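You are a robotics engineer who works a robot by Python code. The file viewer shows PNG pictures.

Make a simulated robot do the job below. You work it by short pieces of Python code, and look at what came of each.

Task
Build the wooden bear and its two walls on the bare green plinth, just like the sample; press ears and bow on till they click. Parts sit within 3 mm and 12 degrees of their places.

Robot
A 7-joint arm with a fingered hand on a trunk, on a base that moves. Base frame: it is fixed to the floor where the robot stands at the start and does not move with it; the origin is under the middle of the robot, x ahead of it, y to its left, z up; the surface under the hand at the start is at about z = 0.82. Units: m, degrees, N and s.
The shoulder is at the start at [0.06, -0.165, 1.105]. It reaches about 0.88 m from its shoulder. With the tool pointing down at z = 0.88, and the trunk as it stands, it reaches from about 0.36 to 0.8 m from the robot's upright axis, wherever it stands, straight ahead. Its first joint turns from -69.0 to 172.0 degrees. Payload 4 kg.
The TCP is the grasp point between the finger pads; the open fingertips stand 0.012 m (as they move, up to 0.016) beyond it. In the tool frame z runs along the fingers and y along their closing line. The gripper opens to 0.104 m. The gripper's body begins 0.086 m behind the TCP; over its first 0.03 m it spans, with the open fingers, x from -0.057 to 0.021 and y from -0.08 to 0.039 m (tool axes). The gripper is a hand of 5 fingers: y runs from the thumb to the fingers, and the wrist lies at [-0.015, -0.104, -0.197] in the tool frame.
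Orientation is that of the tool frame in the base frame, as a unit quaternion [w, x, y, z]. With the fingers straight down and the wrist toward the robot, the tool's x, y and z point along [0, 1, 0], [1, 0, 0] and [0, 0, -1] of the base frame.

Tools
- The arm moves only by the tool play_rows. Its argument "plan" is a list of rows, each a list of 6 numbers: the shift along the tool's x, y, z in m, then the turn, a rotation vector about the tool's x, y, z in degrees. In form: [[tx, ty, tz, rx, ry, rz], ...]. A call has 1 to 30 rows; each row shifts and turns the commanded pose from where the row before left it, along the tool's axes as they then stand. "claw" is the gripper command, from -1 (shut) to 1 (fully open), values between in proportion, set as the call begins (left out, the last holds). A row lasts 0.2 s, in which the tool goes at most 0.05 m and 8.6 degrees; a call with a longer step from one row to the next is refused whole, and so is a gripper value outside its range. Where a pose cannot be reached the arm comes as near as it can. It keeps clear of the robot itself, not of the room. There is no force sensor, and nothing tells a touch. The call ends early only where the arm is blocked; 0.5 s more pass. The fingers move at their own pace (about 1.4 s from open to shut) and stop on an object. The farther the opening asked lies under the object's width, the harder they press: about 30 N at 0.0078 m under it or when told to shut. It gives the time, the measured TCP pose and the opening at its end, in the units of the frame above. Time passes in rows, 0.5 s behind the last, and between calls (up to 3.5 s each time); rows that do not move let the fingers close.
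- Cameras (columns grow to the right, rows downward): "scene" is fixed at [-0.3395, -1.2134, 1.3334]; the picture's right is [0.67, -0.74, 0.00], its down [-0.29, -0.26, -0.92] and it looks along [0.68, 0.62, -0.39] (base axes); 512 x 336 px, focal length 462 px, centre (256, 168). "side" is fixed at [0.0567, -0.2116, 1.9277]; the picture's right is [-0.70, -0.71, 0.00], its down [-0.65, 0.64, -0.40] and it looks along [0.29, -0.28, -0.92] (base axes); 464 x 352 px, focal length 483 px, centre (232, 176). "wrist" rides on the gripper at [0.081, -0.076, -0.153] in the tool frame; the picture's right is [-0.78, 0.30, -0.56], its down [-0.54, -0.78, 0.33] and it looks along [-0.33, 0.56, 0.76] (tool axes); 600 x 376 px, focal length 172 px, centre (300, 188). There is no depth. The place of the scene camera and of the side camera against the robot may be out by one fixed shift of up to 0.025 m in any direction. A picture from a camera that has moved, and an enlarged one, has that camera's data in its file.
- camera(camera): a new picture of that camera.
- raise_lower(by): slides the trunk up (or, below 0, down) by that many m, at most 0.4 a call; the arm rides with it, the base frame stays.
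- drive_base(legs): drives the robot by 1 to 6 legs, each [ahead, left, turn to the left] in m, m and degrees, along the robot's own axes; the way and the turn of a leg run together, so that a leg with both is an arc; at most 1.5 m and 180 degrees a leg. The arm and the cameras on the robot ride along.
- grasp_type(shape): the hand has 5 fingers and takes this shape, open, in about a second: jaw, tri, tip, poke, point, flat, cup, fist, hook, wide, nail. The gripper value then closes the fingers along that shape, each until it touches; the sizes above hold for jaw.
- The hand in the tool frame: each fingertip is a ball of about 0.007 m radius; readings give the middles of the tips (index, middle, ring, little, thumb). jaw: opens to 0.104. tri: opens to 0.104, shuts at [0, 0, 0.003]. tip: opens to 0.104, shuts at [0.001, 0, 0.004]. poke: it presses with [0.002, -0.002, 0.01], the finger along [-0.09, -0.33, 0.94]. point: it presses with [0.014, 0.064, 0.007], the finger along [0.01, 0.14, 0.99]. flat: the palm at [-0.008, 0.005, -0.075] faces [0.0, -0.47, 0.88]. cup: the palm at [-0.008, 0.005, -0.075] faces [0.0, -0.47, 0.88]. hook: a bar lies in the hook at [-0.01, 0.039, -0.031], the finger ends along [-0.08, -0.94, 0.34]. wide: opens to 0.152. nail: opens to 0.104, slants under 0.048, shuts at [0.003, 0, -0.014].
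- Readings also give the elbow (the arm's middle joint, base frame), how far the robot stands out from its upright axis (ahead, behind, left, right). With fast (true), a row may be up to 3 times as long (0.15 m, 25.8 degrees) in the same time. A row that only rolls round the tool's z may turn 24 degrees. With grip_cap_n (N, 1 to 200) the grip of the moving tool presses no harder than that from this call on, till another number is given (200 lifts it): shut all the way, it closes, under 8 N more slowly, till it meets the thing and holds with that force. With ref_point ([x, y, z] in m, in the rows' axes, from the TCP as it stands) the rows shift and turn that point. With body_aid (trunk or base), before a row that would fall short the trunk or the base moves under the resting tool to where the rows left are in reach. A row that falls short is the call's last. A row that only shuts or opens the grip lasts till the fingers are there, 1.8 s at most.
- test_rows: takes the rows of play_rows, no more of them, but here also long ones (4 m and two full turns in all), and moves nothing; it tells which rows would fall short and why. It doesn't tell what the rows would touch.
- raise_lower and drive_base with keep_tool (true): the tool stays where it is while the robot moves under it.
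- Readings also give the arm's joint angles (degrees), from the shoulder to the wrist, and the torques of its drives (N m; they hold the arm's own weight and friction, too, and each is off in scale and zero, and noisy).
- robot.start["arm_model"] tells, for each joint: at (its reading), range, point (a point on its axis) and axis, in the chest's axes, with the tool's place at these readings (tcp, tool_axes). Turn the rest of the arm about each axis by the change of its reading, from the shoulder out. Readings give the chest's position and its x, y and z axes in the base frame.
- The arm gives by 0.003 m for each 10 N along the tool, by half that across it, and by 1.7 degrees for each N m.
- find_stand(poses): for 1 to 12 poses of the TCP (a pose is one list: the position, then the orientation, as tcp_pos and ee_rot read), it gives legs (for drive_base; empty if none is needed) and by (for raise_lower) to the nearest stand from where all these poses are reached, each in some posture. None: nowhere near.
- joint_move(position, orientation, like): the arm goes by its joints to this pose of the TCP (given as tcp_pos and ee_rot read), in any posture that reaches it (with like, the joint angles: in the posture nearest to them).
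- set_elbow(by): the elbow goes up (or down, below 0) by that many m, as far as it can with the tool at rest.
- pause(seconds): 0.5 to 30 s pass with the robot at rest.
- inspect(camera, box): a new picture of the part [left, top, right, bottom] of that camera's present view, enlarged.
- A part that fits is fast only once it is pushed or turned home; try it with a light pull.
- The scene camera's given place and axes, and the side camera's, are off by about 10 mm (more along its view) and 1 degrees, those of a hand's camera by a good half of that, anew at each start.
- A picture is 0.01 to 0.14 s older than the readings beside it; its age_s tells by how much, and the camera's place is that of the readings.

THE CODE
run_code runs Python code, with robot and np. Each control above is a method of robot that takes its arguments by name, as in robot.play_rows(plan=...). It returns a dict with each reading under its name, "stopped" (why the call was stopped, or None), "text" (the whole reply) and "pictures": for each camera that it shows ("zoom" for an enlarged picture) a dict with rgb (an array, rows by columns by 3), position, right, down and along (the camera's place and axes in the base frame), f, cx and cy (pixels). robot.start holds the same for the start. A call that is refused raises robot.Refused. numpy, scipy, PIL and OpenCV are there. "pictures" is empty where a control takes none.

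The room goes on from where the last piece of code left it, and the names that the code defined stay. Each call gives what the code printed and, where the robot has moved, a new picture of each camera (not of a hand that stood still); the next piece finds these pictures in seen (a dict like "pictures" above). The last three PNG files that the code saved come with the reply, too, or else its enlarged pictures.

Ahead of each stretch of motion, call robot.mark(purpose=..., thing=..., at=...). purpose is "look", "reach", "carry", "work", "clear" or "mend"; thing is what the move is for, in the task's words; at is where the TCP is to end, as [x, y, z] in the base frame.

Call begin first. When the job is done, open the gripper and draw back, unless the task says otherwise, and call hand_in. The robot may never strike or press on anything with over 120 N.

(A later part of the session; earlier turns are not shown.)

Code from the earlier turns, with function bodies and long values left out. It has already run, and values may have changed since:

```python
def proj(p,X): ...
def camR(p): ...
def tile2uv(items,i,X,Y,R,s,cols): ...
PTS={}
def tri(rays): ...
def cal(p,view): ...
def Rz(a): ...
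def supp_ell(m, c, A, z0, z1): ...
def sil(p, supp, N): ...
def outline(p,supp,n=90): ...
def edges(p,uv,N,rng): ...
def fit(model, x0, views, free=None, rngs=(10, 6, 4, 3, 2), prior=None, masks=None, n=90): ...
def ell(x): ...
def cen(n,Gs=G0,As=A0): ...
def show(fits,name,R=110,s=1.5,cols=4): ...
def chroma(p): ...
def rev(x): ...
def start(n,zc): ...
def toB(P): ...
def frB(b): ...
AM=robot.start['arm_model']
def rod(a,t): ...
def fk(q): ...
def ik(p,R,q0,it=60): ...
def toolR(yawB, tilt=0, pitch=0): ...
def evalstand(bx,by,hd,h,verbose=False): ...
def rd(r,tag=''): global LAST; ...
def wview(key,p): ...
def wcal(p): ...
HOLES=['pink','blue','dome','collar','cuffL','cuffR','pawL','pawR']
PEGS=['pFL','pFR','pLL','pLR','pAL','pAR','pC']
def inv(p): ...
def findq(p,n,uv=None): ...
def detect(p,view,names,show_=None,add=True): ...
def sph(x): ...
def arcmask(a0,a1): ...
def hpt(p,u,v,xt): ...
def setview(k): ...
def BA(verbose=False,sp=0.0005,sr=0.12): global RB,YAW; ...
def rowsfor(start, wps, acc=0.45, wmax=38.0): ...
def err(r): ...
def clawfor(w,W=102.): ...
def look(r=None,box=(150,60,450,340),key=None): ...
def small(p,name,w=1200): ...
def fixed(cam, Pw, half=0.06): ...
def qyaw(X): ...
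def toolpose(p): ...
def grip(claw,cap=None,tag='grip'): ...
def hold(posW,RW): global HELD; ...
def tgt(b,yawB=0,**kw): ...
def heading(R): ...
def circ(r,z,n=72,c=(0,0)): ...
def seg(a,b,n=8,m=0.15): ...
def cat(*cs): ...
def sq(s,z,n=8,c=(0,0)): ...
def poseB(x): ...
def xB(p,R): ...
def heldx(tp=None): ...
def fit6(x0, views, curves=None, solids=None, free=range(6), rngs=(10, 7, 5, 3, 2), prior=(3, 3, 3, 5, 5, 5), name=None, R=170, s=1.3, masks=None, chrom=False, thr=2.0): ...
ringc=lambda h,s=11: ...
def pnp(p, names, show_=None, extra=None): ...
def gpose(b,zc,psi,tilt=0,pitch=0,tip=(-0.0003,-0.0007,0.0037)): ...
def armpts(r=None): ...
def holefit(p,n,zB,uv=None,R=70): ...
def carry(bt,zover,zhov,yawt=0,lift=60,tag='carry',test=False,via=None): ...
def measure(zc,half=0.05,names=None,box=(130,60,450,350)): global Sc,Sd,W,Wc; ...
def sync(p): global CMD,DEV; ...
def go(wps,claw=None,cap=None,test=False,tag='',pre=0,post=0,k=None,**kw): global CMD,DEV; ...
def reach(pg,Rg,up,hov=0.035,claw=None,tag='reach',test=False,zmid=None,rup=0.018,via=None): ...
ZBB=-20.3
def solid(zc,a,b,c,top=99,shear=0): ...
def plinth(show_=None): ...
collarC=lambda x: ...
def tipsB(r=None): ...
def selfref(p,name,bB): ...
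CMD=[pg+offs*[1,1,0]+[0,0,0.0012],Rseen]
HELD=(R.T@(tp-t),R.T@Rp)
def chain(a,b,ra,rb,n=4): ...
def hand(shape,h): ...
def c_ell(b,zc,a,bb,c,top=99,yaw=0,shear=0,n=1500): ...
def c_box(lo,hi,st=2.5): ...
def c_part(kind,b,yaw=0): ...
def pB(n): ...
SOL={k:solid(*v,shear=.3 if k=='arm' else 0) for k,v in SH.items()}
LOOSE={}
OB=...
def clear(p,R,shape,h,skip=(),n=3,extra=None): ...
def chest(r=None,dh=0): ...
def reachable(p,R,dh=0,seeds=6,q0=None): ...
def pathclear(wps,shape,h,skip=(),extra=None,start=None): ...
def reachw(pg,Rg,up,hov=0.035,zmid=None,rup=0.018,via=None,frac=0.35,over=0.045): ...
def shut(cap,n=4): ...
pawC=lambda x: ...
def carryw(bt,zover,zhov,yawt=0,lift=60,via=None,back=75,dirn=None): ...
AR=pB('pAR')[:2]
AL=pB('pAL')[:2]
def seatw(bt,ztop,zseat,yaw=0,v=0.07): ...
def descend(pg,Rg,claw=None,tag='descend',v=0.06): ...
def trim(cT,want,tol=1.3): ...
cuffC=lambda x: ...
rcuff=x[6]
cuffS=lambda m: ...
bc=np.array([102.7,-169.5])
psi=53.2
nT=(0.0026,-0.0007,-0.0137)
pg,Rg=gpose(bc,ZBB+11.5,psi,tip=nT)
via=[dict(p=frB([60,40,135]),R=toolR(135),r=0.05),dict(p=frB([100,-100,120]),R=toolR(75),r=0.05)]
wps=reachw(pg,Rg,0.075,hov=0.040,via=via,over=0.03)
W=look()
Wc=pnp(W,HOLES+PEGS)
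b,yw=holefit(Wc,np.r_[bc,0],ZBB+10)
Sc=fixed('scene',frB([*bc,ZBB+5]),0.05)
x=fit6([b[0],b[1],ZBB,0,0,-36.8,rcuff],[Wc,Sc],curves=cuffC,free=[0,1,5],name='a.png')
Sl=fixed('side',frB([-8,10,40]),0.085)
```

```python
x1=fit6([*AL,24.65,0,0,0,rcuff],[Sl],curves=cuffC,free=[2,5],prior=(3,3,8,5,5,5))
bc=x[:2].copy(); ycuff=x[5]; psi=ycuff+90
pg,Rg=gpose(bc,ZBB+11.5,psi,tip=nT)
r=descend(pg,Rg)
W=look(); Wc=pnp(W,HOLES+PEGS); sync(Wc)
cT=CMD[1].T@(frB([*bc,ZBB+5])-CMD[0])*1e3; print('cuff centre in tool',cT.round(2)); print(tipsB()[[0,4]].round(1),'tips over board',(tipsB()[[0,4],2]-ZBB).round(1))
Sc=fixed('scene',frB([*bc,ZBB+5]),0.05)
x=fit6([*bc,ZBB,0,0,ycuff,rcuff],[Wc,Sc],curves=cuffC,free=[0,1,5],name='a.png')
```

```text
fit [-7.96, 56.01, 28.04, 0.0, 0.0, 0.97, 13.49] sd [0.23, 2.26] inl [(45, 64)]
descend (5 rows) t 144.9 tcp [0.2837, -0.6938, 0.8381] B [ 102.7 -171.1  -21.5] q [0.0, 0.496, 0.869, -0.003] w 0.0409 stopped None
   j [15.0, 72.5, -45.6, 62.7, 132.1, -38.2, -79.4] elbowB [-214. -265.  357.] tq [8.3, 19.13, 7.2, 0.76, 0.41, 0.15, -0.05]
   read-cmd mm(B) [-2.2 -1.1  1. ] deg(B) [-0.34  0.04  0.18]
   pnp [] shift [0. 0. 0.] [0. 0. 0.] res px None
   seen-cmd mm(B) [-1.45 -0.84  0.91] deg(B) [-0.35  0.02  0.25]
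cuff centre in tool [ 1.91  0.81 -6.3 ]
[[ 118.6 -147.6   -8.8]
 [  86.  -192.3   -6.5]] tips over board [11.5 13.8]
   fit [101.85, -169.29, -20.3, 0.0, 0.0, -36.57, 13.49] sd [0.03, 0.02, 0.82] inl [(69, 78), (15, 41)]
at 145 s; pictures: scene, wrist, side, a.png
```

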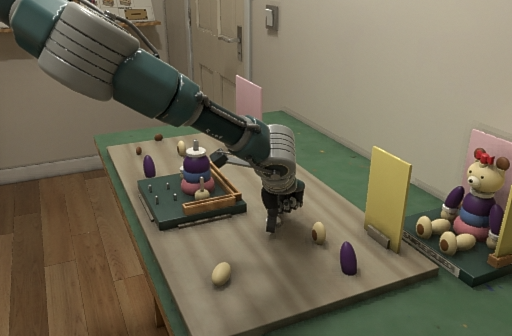

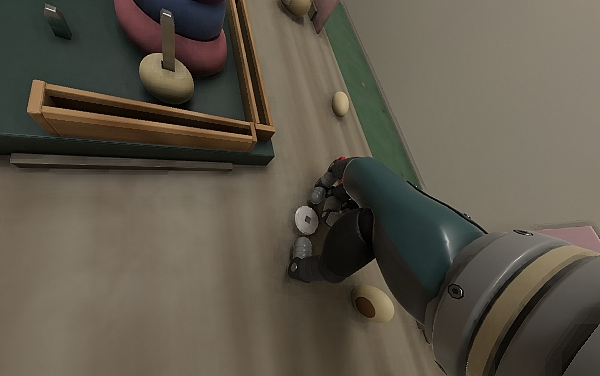

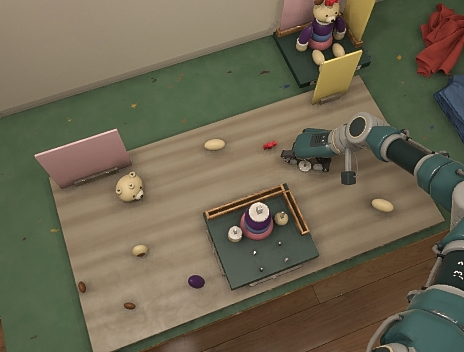

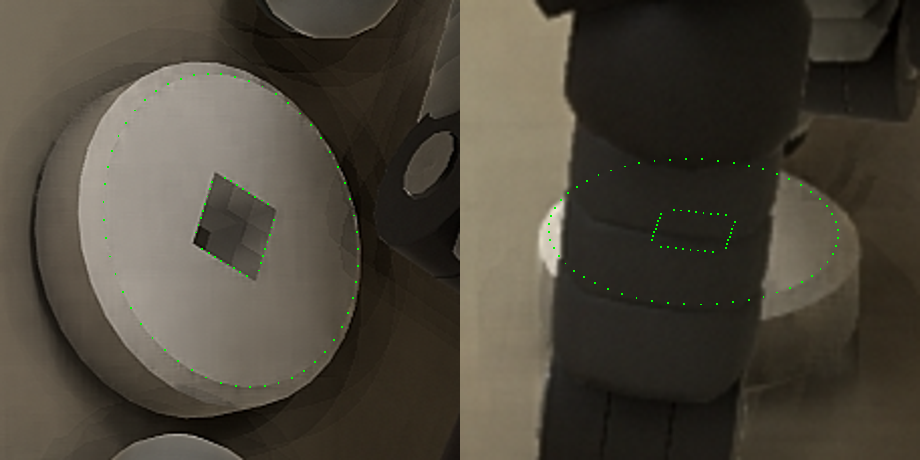

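```python
r=robot.play_rows(plan=[[-0.0005,0.0005,0.0009,0,0,0]]+[[0]*6]*3,claw=-1,grip_cap_n=5); CMD[0]=CMD[0]+CMD[1]@np.array([-0.0005,0.0005,0.0009]); rd(r,'shut'); err(r); print((np.array(r['fingertips'])*1e3).round(1)[[0,4]])
W=look(); Wc=pnp(W,PEGS); sync(Wc)
Sc=fixed('scene',frB([*bc,ZBB+5]),0.05); Sd=fixed('side',frB([*bc,ZBB+5]),0.05)
x=fit6([*bc,ZBB,0,0,ycuff,rcuff],[Wc,Sd],curves=cuffC,name='a.png',prior=(3,3,1,5,5,5))
print((tipsB()[[0,4],2]-ZBB).round(1))
```

```text
shut t 146.2 tcp [0.2857, -0.6949, 0.8374] B [ 105.  -171.3  -22.2] q [0.0, 0.496, 0.868, -0.003] w 0.0236 stopped None
   j [15.3, 72.2, -45.6, 62.1, 131.8, -38.6, -79.5] elbowB [-216. -264.  358.] tq [8.49, 18.48, 6.38, 0.63, 0.38, 0.01, -0.08]
   read-cmd mm(B) [ 0.8 -0.6  0.3] deg(B) [ 0.01  0.02 -0.12]
[[  2.2  18.3 -13.4]
 [  2.4 -21.8 -14.6]]
   pnp [] shift [0. 0. 0.] [0. 0. 0.] res px None
   seen-cmd mm(B) [ 0.92 -1.09  0.51] deg(B) [-0.07  0.01 -0.1 ]
   fit [101.47, -170.38, -20.49, -0.61, -1.13, -35.72, 13.49] sd [0.11, 0.08, 0.11, 0.43, 0.28, 0.87] inl [(66, 78), (66, 84)]
[11.6 13. ]
at 146 s; pictures: scene, wrist, side, a.png
```

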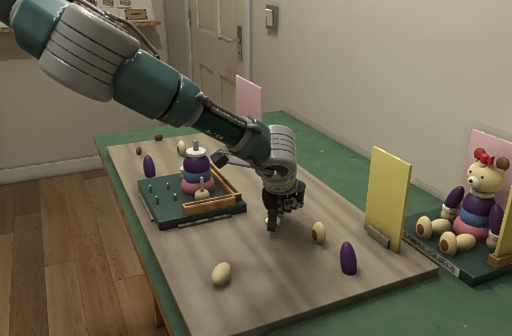

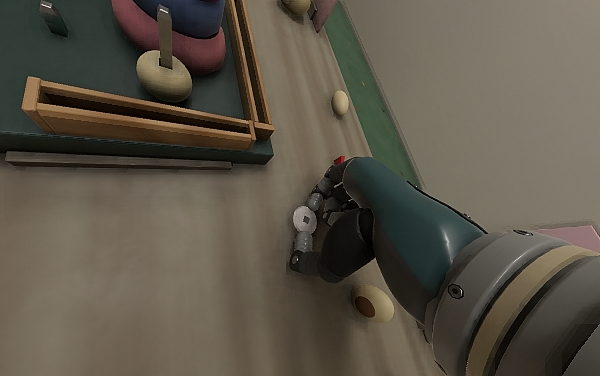

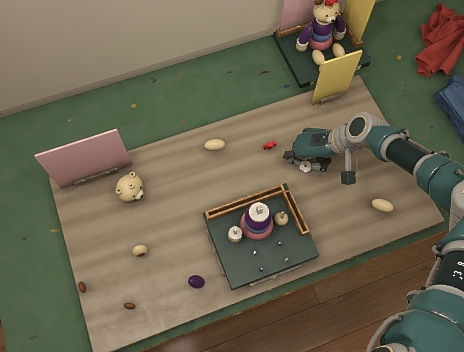

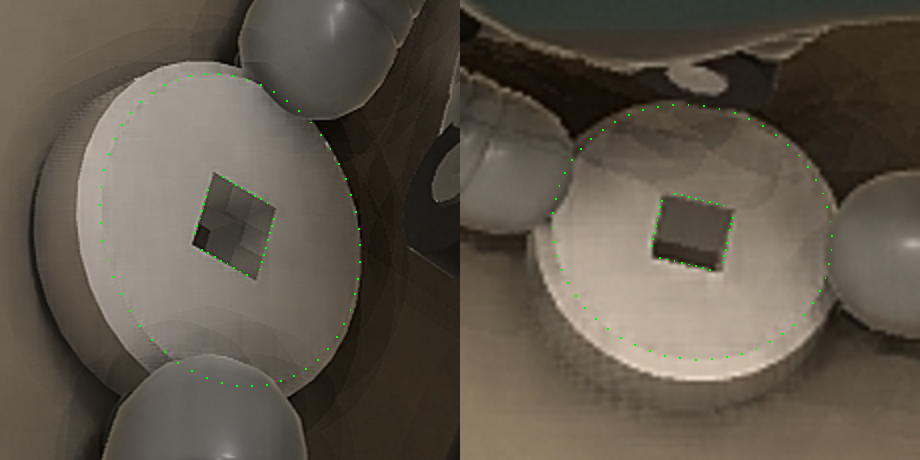

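```python
x[3:5]=0; x[2]=ZBB; x[5]+=90; hold(*poseB(x)); print((HELD[0]*1e3).round(2))
HOLES=[]; OB.pop('cuffR',None)
b0=heldx()
wps=[tgt([b0[0],b0[1],ZBB+6],b0[5],v=0.025,r=0.002)]+carryw(AR,72,65,0,lift=50,back=55)
pathclear(wps,'nail',20)
print(clear(*[tgt([*AR,33])[k] for k in('p','R')],'nail',20,n=5))
r=go(wps,test=True)
robot.mark(purpose='carry',thing='cuff',at=tgt([*AR,33])['p'].round(4).tolist())
r=go(wps,tag='carry cuffR',post=1)
xh=measure(5)
x=fit6([*xh,rcuff],[Wc,Sc,Sd],curves=cuffC,name='a.png'); small(W,'b.png',900)
```

```text
[ 3.78 -1.03 -1.69]
   path [('board', (2.1, np.float64(0.0))), ('pAR', (18.1, np.float64(12.0))), ('body', (25.3, np.float64(12.0))), ('pC', (44.0, np.float64(12.0))), ('PawR', (45.4, np.float64(12.0)))]
[(4.9, 'pAR', [-10, 0, -35]), (14.7, 'PawR', [1, -20, -14]), (21.7, 'body', [2, 20, -13]), (23.8, 'slotB', [2, 37, -15]), (26.3, 'slotS', [1, -40, -14])]
13 rows: every row is in reach
carry cuffR (14 rows) t 149.5 tcp [0.2268, -0.5495, 0.9219] B [ -5.9 -60.4  62.3] q [-0.001, 0.837, 0.548, 0.0] w 0.0218 stopped None
   j [16.8, 90.3, -60.8, 124.0, 14.8, -49.2, 96.8] elbowB [-233. -294.  456.] tq [6.06, 14.65, 6.46, 1.93, -0.49, -0.15, -0.12]
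   read-cmd mm(B) [ 1.1 -0.6 -1. ] deg(B) [ 0.28 -0.27  0.18]
   pnp ['pFL', 'pLL', 'pLR'] shift [-0.02  0.59 -0.12] [-0.03 -0.02  0.06] res px 0.23
   seen-cmd mm(B) [-0.18 -0.01 -1.15] deg(B) [ 0.26 -0.21  0.13]
   held [ -8.18 -55.98  63.86   0.27  -0.2    0.13]
   fit [-8.64, -53.67, 63.26, 3.18, 1.78, 0.64, 13.49] sd [0.07, 0.06, 0.05, 0.27, 0.32, 0.92] inl [(67, 76), (50, 81), (28, 64)]
at 149 s; pictures: scene, wrist, side, a.png, b.png
```

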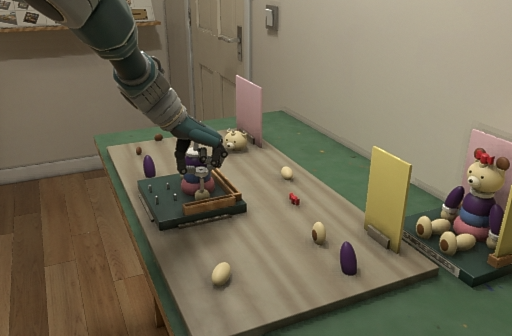

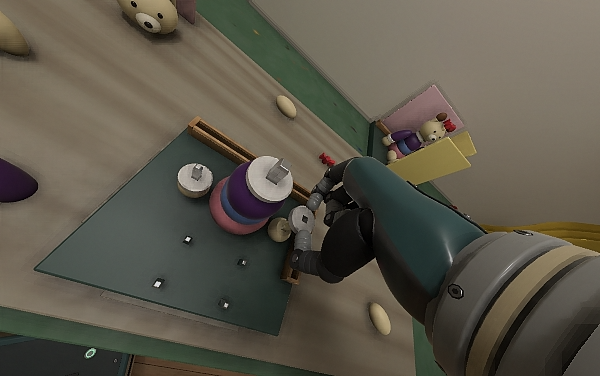

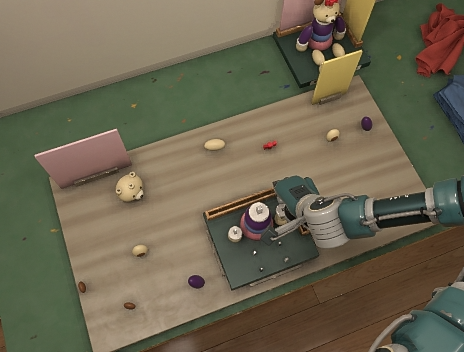

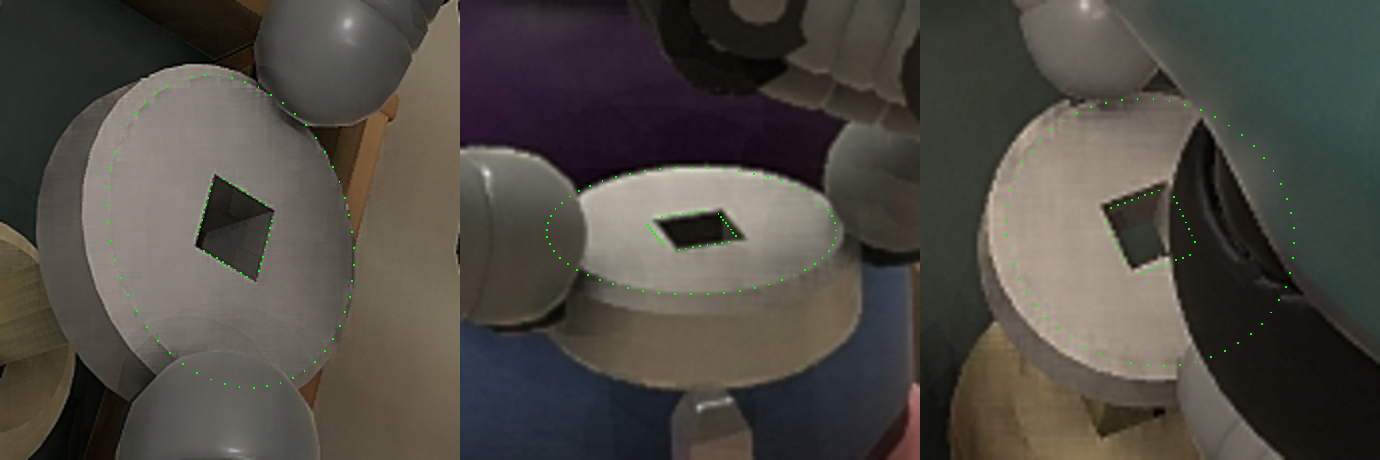

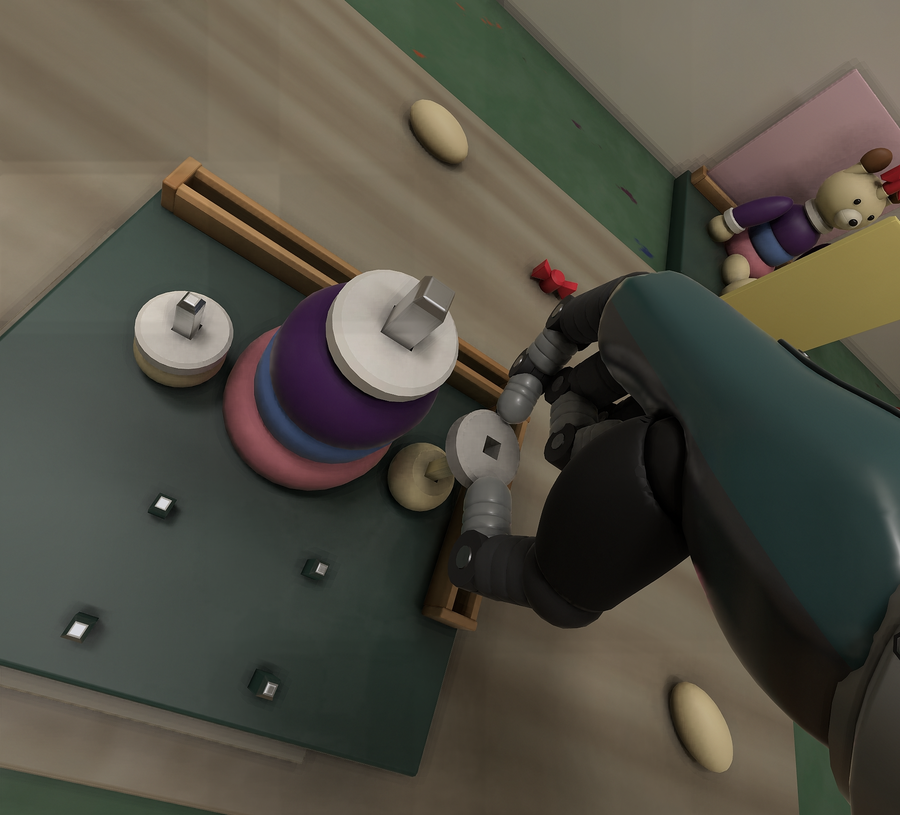

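```python
xa=fit6(x,[Wc],curves=cuffC,rngs=(5,3,2,2),prior=(6,6,6,15,15,10))
xs=x.copy(); xs[0]+=0.6; xs[1]-=0.3
xb_=fit6(xs,[Sc,Sd],curves=cuffC,rngs=(5,3,2,2),prior=(6,6,6,15,15,10),name='a.png')
xc=fit6((xa+xb_)/2,[Wc,Sc,Sd],curves=cuffC,solids=[cuffS],rngs=(7,5,3,2,2),prior=(6,6,6,15,15,10),name='b.png')
o=detect(Sc,'scene',['pAR'],'c.png',add=False); print(o,proj(Sc,PTS['pAR']))
```

```text
fit [-8.02, -54.4, 62.11, 2.67, 1.32, 0.77, 13.49] sd [0.28, 0.31, 0.47, 0.43, 0.33, 0.8] inl [(67, 77)]
   fit [-7.93, -53.76, 63.29, 3.2, 1.65, 1.38, 13.49] sd [0.08, 0.08, 0.05, 0.22, 0.34, 1.68] inl [(80, 80), (51, 62)]
   fit [-8.62, -53.69, 63.16, 3.65, 1.97, 0.62, 13.49] sd [0.04, 0.04, 0.04, 0.17, 0.24, 1.1] inl [(66, 75), (65, 71), (42, 79), (28, 62), (26, 63), (33, 70)]
{} [153.25499432 181.60290803]
at 149 s; pictures: a.png, b.png, c.png
```

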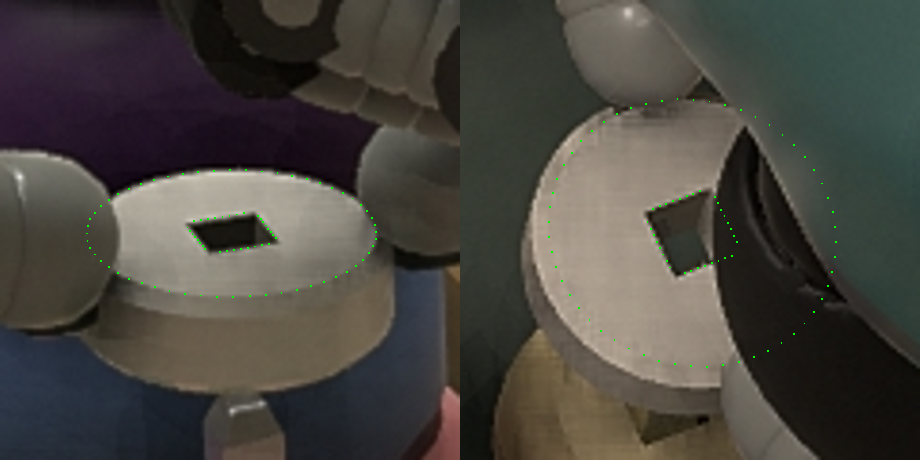

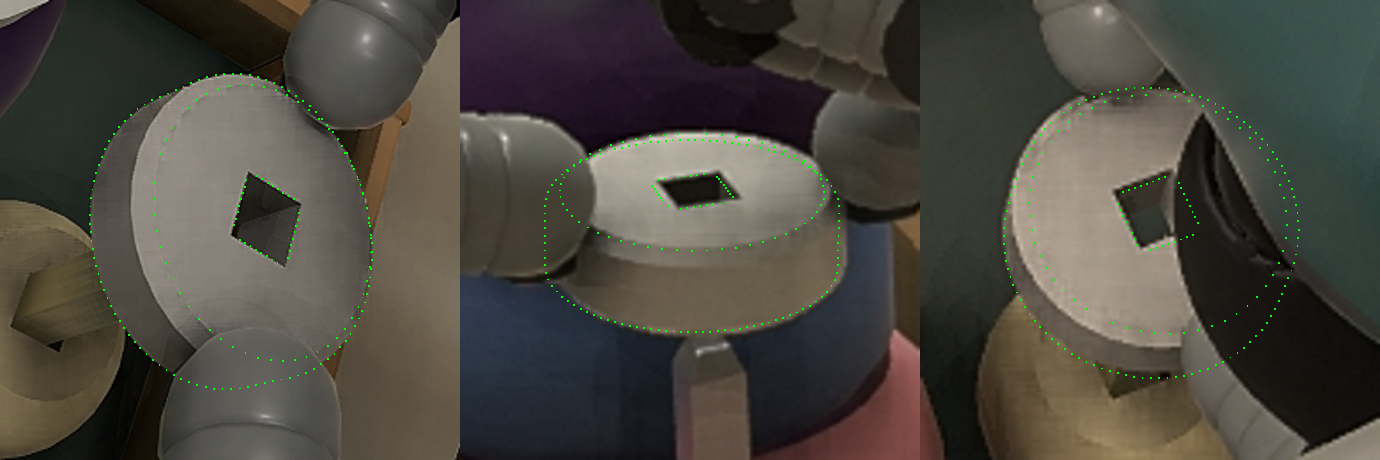

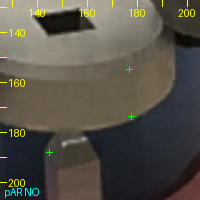

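```python
x=xb_.copy(); x[5]=0.9; hold(*poseB(x))
r=go([tgt([*AR,59.8],0,v=0.03)],tag='centre',post=0)
xh=measure(5)
x=fit6([*xh,rcuff],[Sc,Sd],curves=cuffC,name='a.png',prior=(3,3,3,8,8,5))
xa=fit6(x,[Wc],curves=cuffC,rngs=(7,5,3,2,2),prior=(3,3,0.3,8,8,5))
```

```text
centre (3 rows) t 150.4 tcp [0.2246, -0.5495, 0.9191] B [ -8.  -61.3  59.5] q [0.024, 0.841, 0.541, -0.017] w 0.0218 stopped None
   j [16.6, 88.3, -60.9, 124.6, 12.2, -54.8, 96.8] elbowB [-230. -294.  442.] tq [6.01, 13.77, 6.45, 1.47, -0.6, -0.13, -0.19]
   read-cmd mm(B) [-0.6  0.8  0.5] deg(B) [0.02 0.27 0.02]
   pnp ['pLL', 'pLR'] shift [ 0.21 -0.45 -0.14] [-0.03  0.04  0.06] res px 0.22
   seen-cmd mm(B) [-0.49  0.37 -0.04] deg(B) [-0.03  0.22 -0.06]
   held [-8.470e+00 -5.560e+01  5.976e+01 -3.000e-02  2.200e-01 -6.000e-02]
   fit [-8.38, -53.91, 58.7, 0.07, 0.02, -1.19, 13.49] sd [0.09, 0.1, 0.06, 0.25, 0.36, 2.02] inl [(77, 80), (39, 48)]
   fit [-7.12, -55.19, 57.32, -2.38, -4.1, -0.1, 13.49] sd [0.54, 0.49, 0.72, 0.53, 0.8, 2.0] inl [(48, 56)]
at 150 s; pictures: scene, wrist, side, a.png
```

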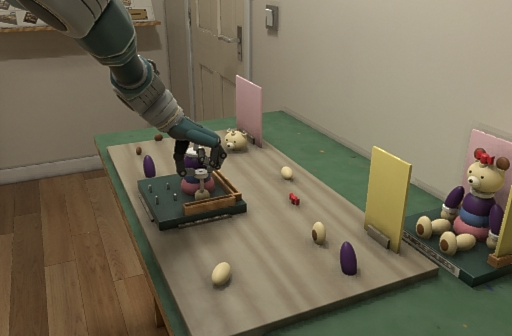

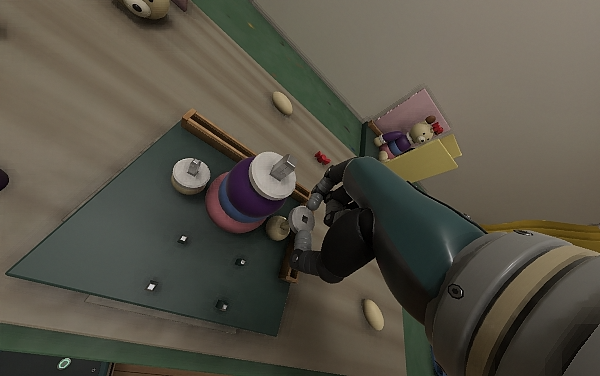

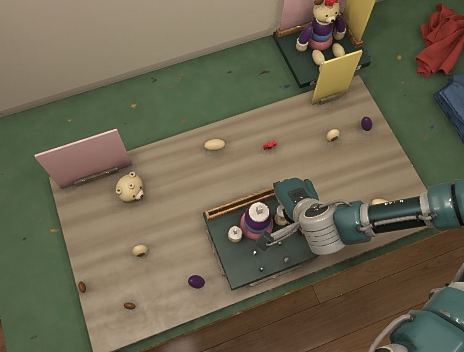

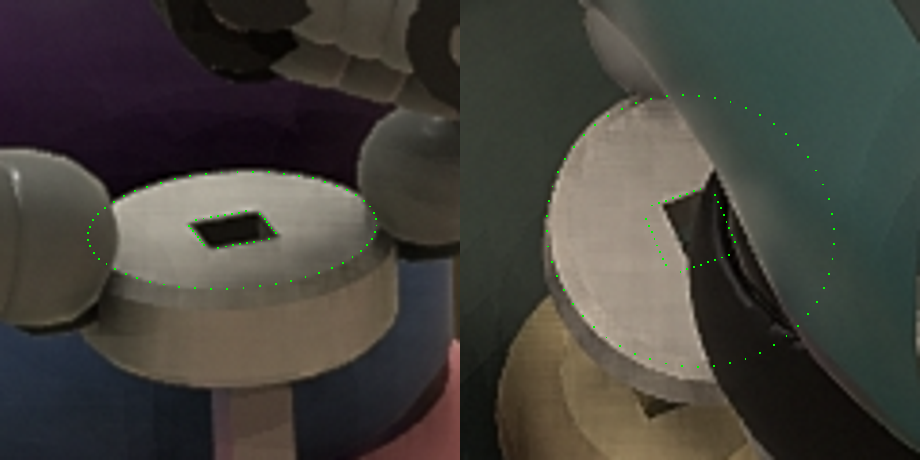

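```python
holeC=lambda x:sq(7,10.0,10)
x=fit6([*xh,rcuff],[Sc,Sd],curves=[cuffC,holeC],rngs=(4,3,2,2),name='a.png',prior=(2,2,2,8,8,5))
xa=fit6([*xh,rcuff],[Wc],curves=holeC,solids=[cuffS],rngs=(10,7,5,3,2,2),prior=(2,2,0.3,8,8,5),name='b.png')
```

```text
fit [-8.85, -55.78, 59.55, -0.02, -0.01, 0.95, 13.49] sd [0.08, 0.08, 0.05, 0.23, 0.31, 1.59] inl [(76, 80), (22, 24)]
   fit [-8.68, -56.04, 58.79, 0.11, 0.01, 0.01, 13.49] sd [0.12, 0.13, 0.18, 0.21, 0.27, 0.7] inl [(40, 40), (69, 73)]
at 150 s; pictures: a.png, b.png
```

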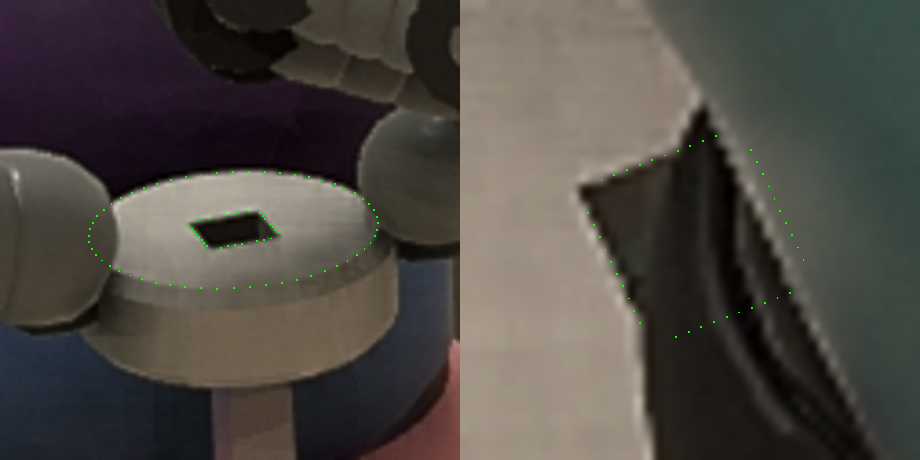

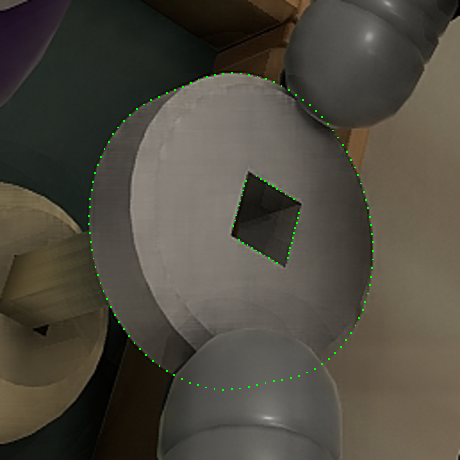

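```python
x[5]=0.3; x[:2]=(x[:2]+xa[:2])/2; hold(*poseB(x))
for z in(35,33,31,29): t_=tgt([*AR,z]); print(z,clear(t_['p'],t_['R'],'nail',19,n=2),clear(t_['p'],t_['R'],'nail',27,n=1))
r=go(seatw(AR,56.9,32,0),tag='thread cuffR',k=0.3)
xh=measure(5)
x=fit6([*xh,rcuff],[Sc],curves=cuffC,rngs=(5,3,2,2),name='a.png',prior=(2,0.5,3,8,8,5)); small(W,'b.png',900)
```

```text
35 [(7.3, 'pAR', [1, -19, -14]), (16.9, 'PawR', [1, -19, -14])] [(7.6, 'pAR', [-10, 0, -35])]
33 [(6.1, 'pAR', [-10, 0, -35]), (15.0, 'PawR', [1, -19, -14])] [(6.1, 'pAR', [-10, 0, -35])]
31 [(4.7, 'pAR', [-10, 0, -35]), (13.2, 'PawR', [1, -19, -14])] [(4.7, 'pAR', [-10, 0, -35])]
29 [(3.5, 'pAR', [-10, 0, -35]), (11.4, 'PawR', [1, -19, -14])] [(3.5, 'pAR', [-10, 0, -35])]
thread cuffR (6 rows) t 152.1 tcp [0.2243, -0.5505, 0.8898] B [ -7.8 -62.3  30.2] q [0.024, 0.843, 0.537, -0.017] w 0.0218 stopped None
   j [15.1, 84.8, -62.0, 121.0, 8.7, -54.3, 98.5] elbowB [-228. -290.  421.] tq [5.15, 14.4, 5.63, 2.26, -0.34, -0.2, -0.1]
   read-cmd mm(B) [-0.8 -0.6 -1.2] deg(B) [ 0.02  0.03 -0.12]
   pnp ['pLL', 'pLR', 'pAL'] shift [-0.16  0.22  0.48] [-0.03  0.04  0.03] res px 0.41
   seen-cmd mm(B) [-0.67 -0.52  0.18] deg(B) [-0.05  0.01 -0.18]
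   held [-8.640e+00 -5.648e+01  3.218e+01 -5.000e-02  1.000e-02 -1.800e-01]
   fit [-8.55, -56.48, 32.13, 0.35, 0.04, 0.3, 13.49] sd [0.14, 0.3, 0.16, 0.26, 0.35, 2.2] inl [(60, 71)]
at 152 s; pictures: scene, wrist, side, a.png, b.png
```

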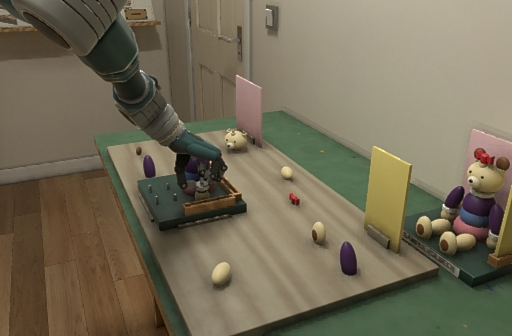

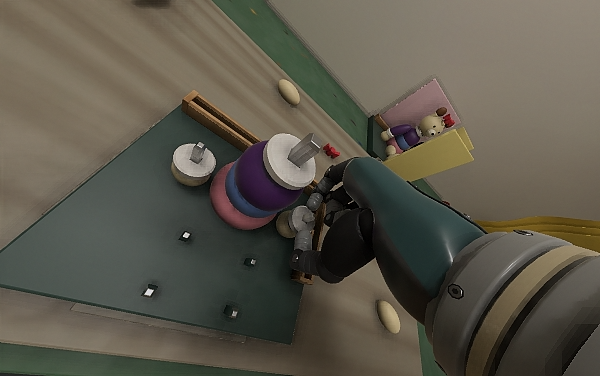

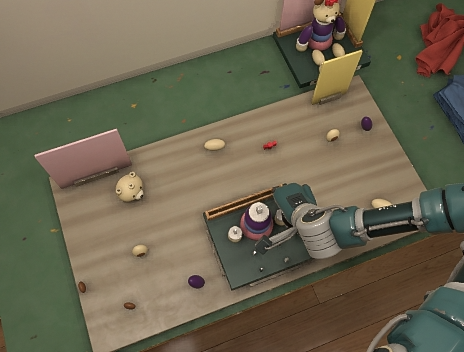

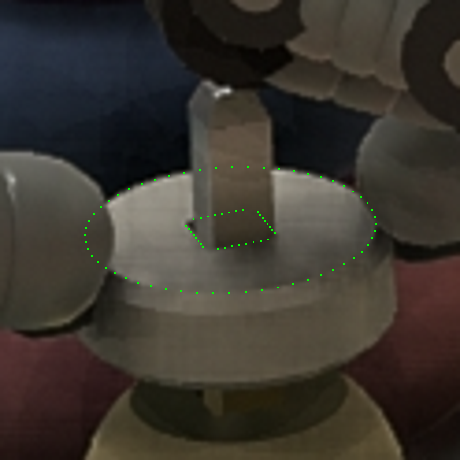

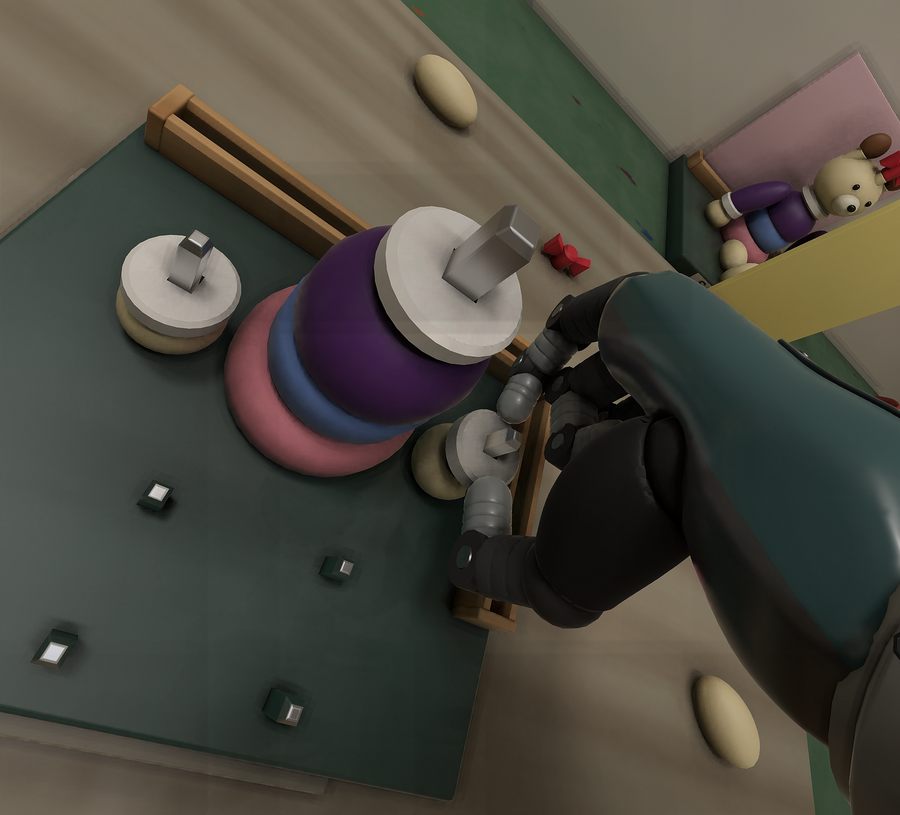

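```python
robot.mark(purpose='clear',thing='cuff',at=(CMD[0]+[0,0,0.05]).round(4).tolist())
r=grip(clawfor(40,104))
Sc=fixed('scene',frB([*AR,30]),0.05)
x=fit6([*AR,24.65,0,0,0,rcuff],[Sc],curves=cuffC,free=[0,2,5],name='a.png',prior=(3,3,8,5,5,5))
OB['CuffR']=c_part('cuff',[*AR,24.65])
xa=LOOSE['armR'][1].copy()
Sc=fixed('scene',frB(xa[:3]+[0,6,25]),0.05); Sd=fixed('side',frB(xa[:3]+[0,6,25]),0.05)
xa=fit6(xa,[Sc,Sd],solids=[SOL['arm']],free=[0,1,5],name='b.png')
def armgrasp(x,psi,zg=20,tilt=0,pitch=0):
    c=x[:3]+Rz(x[5])@np.array([0,0.3*zg,zg]); return gpose(c,c[2],psi,tilt,pitch)
pg,Rg=armgrasp(xa,xa[5])
print(reachable(pg,Rg),clear(pg,Rg,'tri',59,skip=('armR',),n=4),clear(pg,Rg,'tri',28,n=2))
wps=reachw(pg,Rg,0.055,hov=0.05,zmid=100,over=0.02,frac=0.2)
pathclear(wps,'nail',28); r=go(wps,test=True)
# placement check
for tl in (0,8,17):
    p_,R_=armgrasp(np.array([*AR,34.65,0,0,0]),0,tilt=tl); print(tl,clear(p_,R_,'tri',19,n=3,skip=('pAR',)),clear(p_,R_,'tri',28,n=2,skip=('pAR',)))
```

```text
grip t 153.6 tcp [0.2238, -0.5501, 0.8896] B [ -8.5 -62.1  30. ] q [0.024, 0.843, 0.537, -0.017] w 0.0414 stopped None
   j [15.0, 84.7, -62.0, 121.0, 8.7, -54.3, 98.5] elbowB [-228. -290.  421.] tq [6.65, 14.65, 6.38, 1.96, -0.54, -0.24, -0.11]
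   read-cmd mm(B) [-0.7  0.1 -1.6] deg(B) [0.07 0.03 0.06]
   tips [[1.5, 27.1, -14.6], [-9.8, -4.3, -47.2], [-25.3, -6.7, -55.3], [-35.8, -8.1, -62.5], [1.0, -28.7, -16.0]]
   fit [-7.97, -55.96, 24.66, 0.0, 0.0, 1.11, 13.49] sd [0.08, 0.05, 2.44] inl [(64, 80)]
   fit [149.45, -365.03, -20.3, 0.0, 0.0, 0.61] sd [0.05, 0.04, 0.34] inl [(89, 90), (82, 88)]
([48.0, 75.0, -101.0, 41.0, -10.0, 22.0, 119.0], np.float64(0.0), 39, [-181.0, -256.0, 394.0]) [(12.4, 'board', None), (30.0, 'ywH', [9, 61, -4]), (35.0, 'yw', [9, 63, -13]), (80.9, 'footR', [9, 59, 4])] [(5.1, 'armR', [0, -28, 3]), (12.4, 'board', None)]
   path [('pAR', (5.8, np.float64(0.0))), ('CuffR', (8.9, np.float64(0.0))), ('PawR', (19.1, np.float64(0.0))), ('slotB', (21.7, np.float64(0.0))), ('body', (26.9, np.float64(0.7)))]
12 rows: every row is in reach
0 [(6.8, 'body', [9, 19, 4]), (13.1, 'CuffR', [-9, 19, 4]), (23.9, 'PawR', [-9, 19, 4])] [(10.0, 'body', [9, 28, 4]), (16.6, 'CuffR', [0, -28, 3])]
8 [(6.6, 'body', [9, 19, 4]), (11.9, 'CuffR', [-9, 19, 4]), (22.8, 'PawR', [-9, 19, 4])] [(9.9, 'body', [9, 28, 4]), (15.9, 'CuffR', [-9, 28, 4])]
17 [(6.7, 'body', [9, 19, 4]), (10.6, 'CuffR', [-9, 19, 4]), (21.5, 'PawR', [-9, 19, 4])] [(10.0, 'body', [9, 28, 4]), (14.9, 'CuffR', [-9, 28, 4])]
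at 154 s; pictures: scene, wrist, side, a.png, b.png
```

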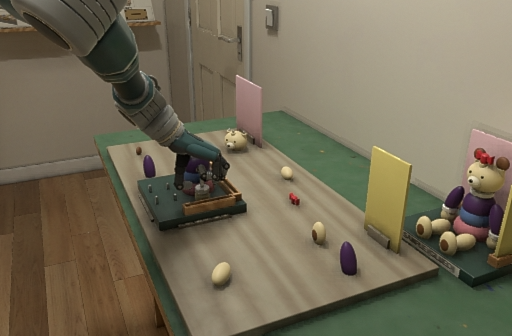

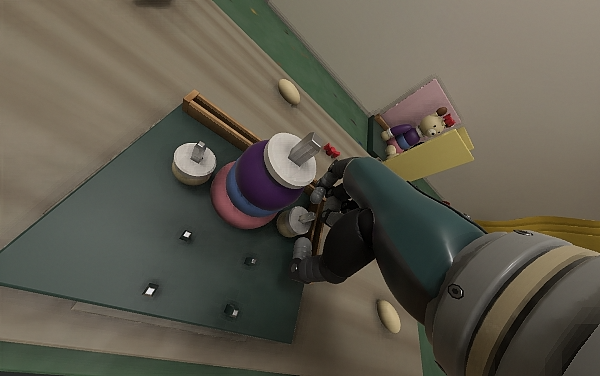

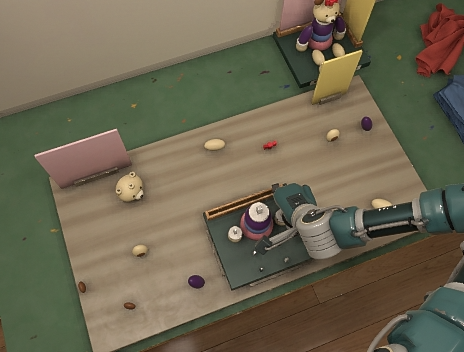

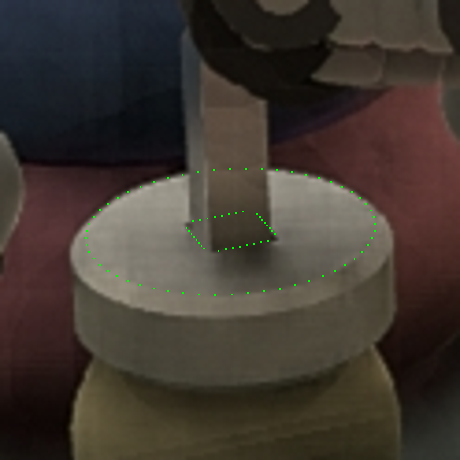

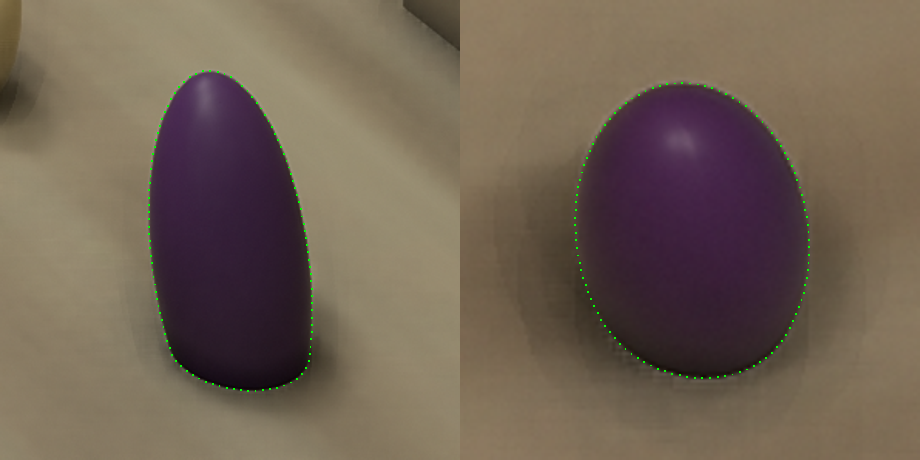

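```python
for tl in (-8,-16):
    p_,R_=armgrasp(np.array([*AR,34.65,0,0,0]),0,zg=17,tilt=tl); print('R',tl,clear(p_,R_,'tri',19,n=3,skip=('pAR',)),clear(p_,R_,'tri',28,n=2,skip=('pAR',)),reachable(p_,R_))
    p_,R_=armgrasp(np.array([*AL,34.65,0,0,180]),170,zg=17,tilt=tl); print('L',tl,clear(p_,R_,'tri',19,n=3,skip=('pAL',)),reachable(p_,R_))
    p_,R_=armgrasp(np.array([*AL,34.65,0,0,180]),180,zg=17,tilt=tl); print('L180',tl,clear(p_,R_,'tri',19,n=3,skip=('pAL',)),reachable(p_,R_))
    p_,R_=armgrasp(xa,0,zg=17,tilt=tl); print('pickR',tl,clear(p_,R_,'tri',28,n=3),reachable(p_,R_))
    for ps in(-10,0):
        p_,R_=armgrasp(LOOSE['armL'][1],ps,zg=17,tilt=tl); print('pickL',ps,tl,clear(p_,R_,'tri',28,n=3),reachable(p_,R_))
print(AM if not hasattr(AM,'keys') else {k:AM[k] for k in AM})
```

```text
R -8 [(6.6, 'body', [9, 19, 4]), (10.2, 'CuffR', [0, -19, 3]), (21.1, 'pC', [4, 22, -88])] [(9.7, 'body', [9, 28, 4]), (14.0, 'CuffR', [0, -28, 3])] ([18.0, 84.0, -60.0, 124.0, 15.0, -61.0, 89.0], np.float64(0.0), 20, [-223.0, -288.0, 419.0])
L -8 [(8.8, 'body', [0, -30, -16]), (10.4, 'CuffL', [0, -19, 3]), (19.1, 'pC', [-1, -32, -72])] ([58.0, 60.0, -82.0, 84.0, 111.0, -86.0, -132.0], np.float64(0.0), 29, [-120.0, -189.0, 372.0])
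L180 -8 [(10.3, 'CuffL', [0, -19, 3]), (13.1, 'body', [9, 19, 4]), (21.1, 'PawL', [0, -19, 3])] ([68.0, 58.0, -96.0, 83.0, 113.0, -86.0, -141.0], np.float64(0.0), 29, [-102.0, -173.0, 393.0])
pickR -8 [(4.9, 'armR', [0, -28, 3]), (8.2, 'board', None), (48.4, 'ywH', [9, 40, -8])] ([1.0, 65.0, -8.0, 49.0, 77.0, -31.0, -17.0], np.float64(0.0), 47, [-239.0, -262.0, 319.0])
pickL -10 -8 [(4.9, 'armL', [0, -28, 3]), (8.2, 'board', None), (42.9, 'plinth', [-9, 40, -8])] ([-7.0, 6.0, -21.0, 115.0, -31.0, -89.0, 49.0], np.float64(0.0), 26, [-389.0, -22.0, 128.0])
pickL 0 -8 [(4.9, 'armL', [0, -28, 3]), (8.2, 'board', None), (45.2, 'plinth', [-41, 23, -41])] ([-8.0, 10.0, -22.0, 117.0, -25.0, -84.0, 43.0], np.float64(0.0), 27, [-384.0, -49.0, 132.0])
R -16 [(6.5, 'body', [9, 19, 4]), (9.8, 'CuffR', [9, 19, 4]), (10.4, 'pC', [4, 22, -88])] [(9.7, 'body', [9, 28, 4]), (10.4, 'pC', [4, 22, -88])] ([20.0, 79.0, -60.0, 124.0, 14.0, -73.0, 83.0], np.float64(0.0), 20, [-214.0, -278.0, 392.0])
L -16 [(5.4, 'body', [0, -30, -47]), (9.3, 'pC', [-1, -32, -72]), (9.4, 'CuffL', [9, 19, 4])] ([50.0, 63.0, -72.0, 85.0, 112.0, -84.0, -139.0], np.float64(0.0), 31, [-139.0, -206.0, 361.0])
L180 -16 [(9.7, 'CuffL', [9, 19, 4]), (10.4, 'body', [0, -29, -59]), (15.0, 'pC', [3, 7, -95])] ([54.0, 60.0, -77.0, 83.0, 111.0, -89.0, -146.0], np.float64(0.1), 26, [-126.0, -192.0, 363.0])
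pickR -16 [(4.9, 'armR', [0, -28, 3]), (6.9, 'board', None), (47.6, 'ywH', [9, 42, -18])] ([-2.0, 64.0, -7.0, 55.0, 56.0, -31.0, -1.0], np.float64(0.0), 53, [-246.0, -264.0, 316.0])
pickL -10 -16 [(4.9, 'armL', [0, -28, 3]), (6.9, 'board', None), (44.4, 'plinth', [-9, 34, -2])] ([-4.0, 2.0, -22.0, 110.0, -38.0, -93.0, 44.0], np.float64(0.1), 22, [-385.0, 5.0, 126.0])
pickL 0 -16 [(4.9, 'armL', [0, -28, 3]), (6.9, 'board', None), (49.5, 'plinth', [-9, 28, 4])] ([-6.0, 6.0, -23.0, 113.0, -34.0, -88.0, 38.0], np.float64(0.0), 27, [-386.0, -20.0, 128.0])
{'at': [-15.32, 77.97, 77.67, 119.48, 95.79, -115.13, 19.46], 'range': [[-66.0, 170.0], [-23.0, 147.0], [-147.0, 147.0], [2.0, 144.0], [-164.0, 164.0], [-115.0, 115.0], [-172.0, 172.0]], 'point': [[0.0593, -0.0905, 0.0003], [0.0593, -0.1605, 0.0006], [0.0537, -0.2604, -0.0195], [0.0498, -0.4973, -0.0491], [0.097, -0.4848, 0.0432], [0.1896, -0.4179, 0.2283], [0.2227, -0.4182, 0.1844]], 'axis': [[0.0, -1.0, 0.0041], [-0.9646, 0.0011, 0.2637], [-0.055, -0.9789, -0.197], [-0.8872, -0.0426, 0.4593], [0.4258, 0.3076, 0.851], [0.2661, -0.9414, 0.2072], [0.6022, -0.0054, -0.7983]], 'slides': [False, False, False, False, False, False, False], 'tcp': [0.2941, -0.4043, 0.031], 'tool_axes': [[-0.0001, 1.0, -0.0069], [1.0, 0.0001, 0.0005], [0.0005, -0.0069, -1.0]]}
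at 154 s; pictures: none, as the robot has not moved
```

```python
pg,Rg=armgrasp(xa,xa[5],zg=17.5,tilt=-8)
wps=reachw(pg,Rg,0.055,hov=0.052,zmid=100,over=0.02,frac=0.2)
pathclear(wps,'nail',28); print(clear(pg+[0,0,.052],Rg,'tri',59))
robot.mark(purpose='reach',thing='arm',at=pg.round(4).tolist())
r=go(wps,tag='to armR')
r=rd(robot.grasp_type(shape='tri'),'tri'); err(r)
W=look(); Wc=pnp(W,PEGS); sync(Wc)
Sc=fixed('scene',frB(xa[:3]+[0,6,25]),0.05)
x=fit6(xa,[Sc],solids=[SOL['arm']],free=[0,1],name='a.png')
xw=fit6(xa,[Wc],solids=[SOL['arm']],free=[0,1],name='b.png')
```

```text
path [('pAR', (5.8, np.float64(0.0))), ('CuffR', (8.9, np.float64(0.0))), ('PawR', (19.1, np.float64(0.0))), ('slotB', (21.7, np.float64(0.0))), ('body', (26.9, np.float64(0.7)))]
[(35.0, 'yw', [9, 63, -13]), (48.8, 'armR', [0, -59, 3]), (55.8, 'ywH', [9, 59, 4])]
to armR (12 rows) t 157.2 tcp [0.255, -0.8826, 0.9124] B [ 150.  -356.1   52.8] q [0.042, 0.829, 0.555, -0.057] w 0.0414 stopped None
   j [7.8, 83.7, -41.2, 60.8, 95.2, -19.9, -4.8] elbowB [-229. -291.  420.] tq [6.42, 22.24, 6.79, -1.38, -0.06, 0.75, -0.04]
   read-cmd mm(B) [-0.1  2.9  0. ] deg(B) [-0.11 -0.37 -0.02]
tri t 158.1 tcp [0.2549, -0.8826, 0.9123] B [ 149.9 -356.2   52.7] q [0.041, 0.829, 0.555, -0.058] w 0.0936 stopped None
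   j [7.8, 83.7, -41.2, 60.8, 95.2, -19.9, -4.8] elbowB [-229. -291.  420.] tq [7.07, 22.07, 7.54, -1.25, 0.02, 0.86, -0.07]
   read-cmd mm(B) [-0.2  2.8 -0.1] deg(B) [-0.14 -0.21 -0.03]
   pnp [] shift [0. 0. 0.] [0. 0. 0.] res px None
   seen-cmd mm(B) [-0.27  2.17  0.97] deg(B) [-0.15 -0.25  0.06]
   fit [149.47, -365.06, -20.3, 0.0, 0.0, 0.61] sd [0.05, 0.08] inl [(89, 90)]
   fit [150.24, -363.93, -20.3, 0.0, 0.0, 0.61] sd [0.03, 0.03] inl [(79, 90)]
at 168 s; pictures: scene, wrist, side, a.png, b.png
```

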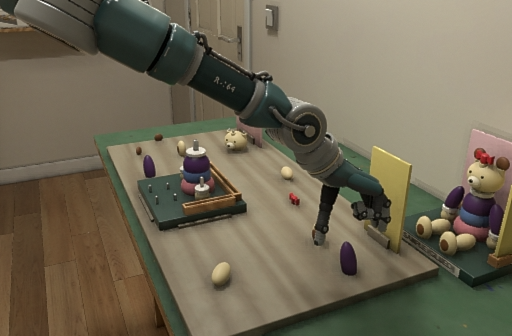

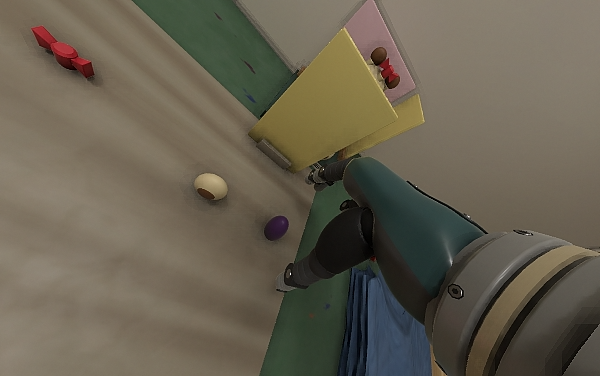

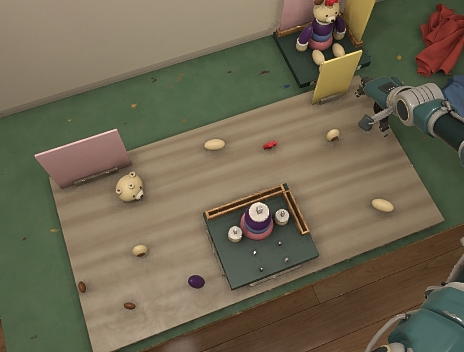

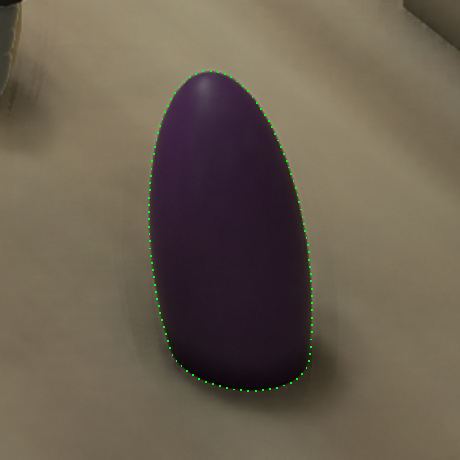

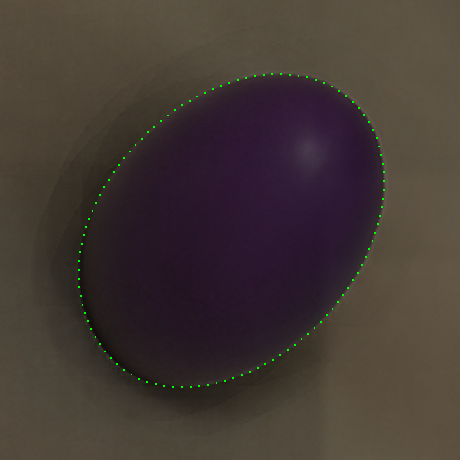

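```python
xg=xa.copy(); xg[:2]=0.7*xw[:2]+0.3*xa[:2]
pg,Rg=armgrasp(xg,xa[5],zg=17.5,tilt=-8)
r=descend(pg,Rg,claw=clawfor(44),v=0.08)
W=look(); Wc=pnp(W,PEGS); sync(Wc)
xw=fit6(xa,[Wc],solids=[SOL['arm']],free=[0,1],name='a.png')
cT=CMD[1].T@(frB(xw[:3]+[0,0.3*17.5,17.5])-CMD[0])*1e3; print(cT.round(2)); print((np.array(r['fingertips'])*1e3).round(1))
Sc=fixed('scene',frB(xa[:3]+[0,6,25]),0.06); small(Sc,'b.png',700)
```

```text
descend (5 rows) t 171.1 tcp [0.2546, -0.8858, 0.8628] B [ 150.8 -359.2    3.2] q [0.04, 0.828, 0.556, -0.058] w 0.045 stopped None
   j [10.3, 74.4, -39.1, 51.2, 96.4, -20.5, -14.6] elbowB [-220. -271.  369.] tq [6.85, 22.13, 5.99, -0.35, -0.06, 0.87, -0.06]
   read-cmd mm(B) [ 0.2 -1.   2.4] deg(B) [-0.08 -0.1   0.12]
   pnp [] shift [0. 0. 0.] [0. 0. 0.] res px None
   seen-cmd mm(B) [ 0.26 -1.09  1.91] deg(B) [-0.07 -0.04  0.17]
   fit [149.9, -365.43, -20.3, 0.0, 0.0, 0.61] sd [0.04, 0.04] inl [(78, 90)]
[-0.1  -1.01  5.6 ]
[[ 10.   28.6   4.1]
 [ -9.2  28.4   3.2]
 [-25.3  -6.7 -55.4]
 [-35.8  -8.1 -62.5]
 [  0.2 -30.    2.6]]
at 171 s; pictures: scene, wrist, side, a.png, b.png
```

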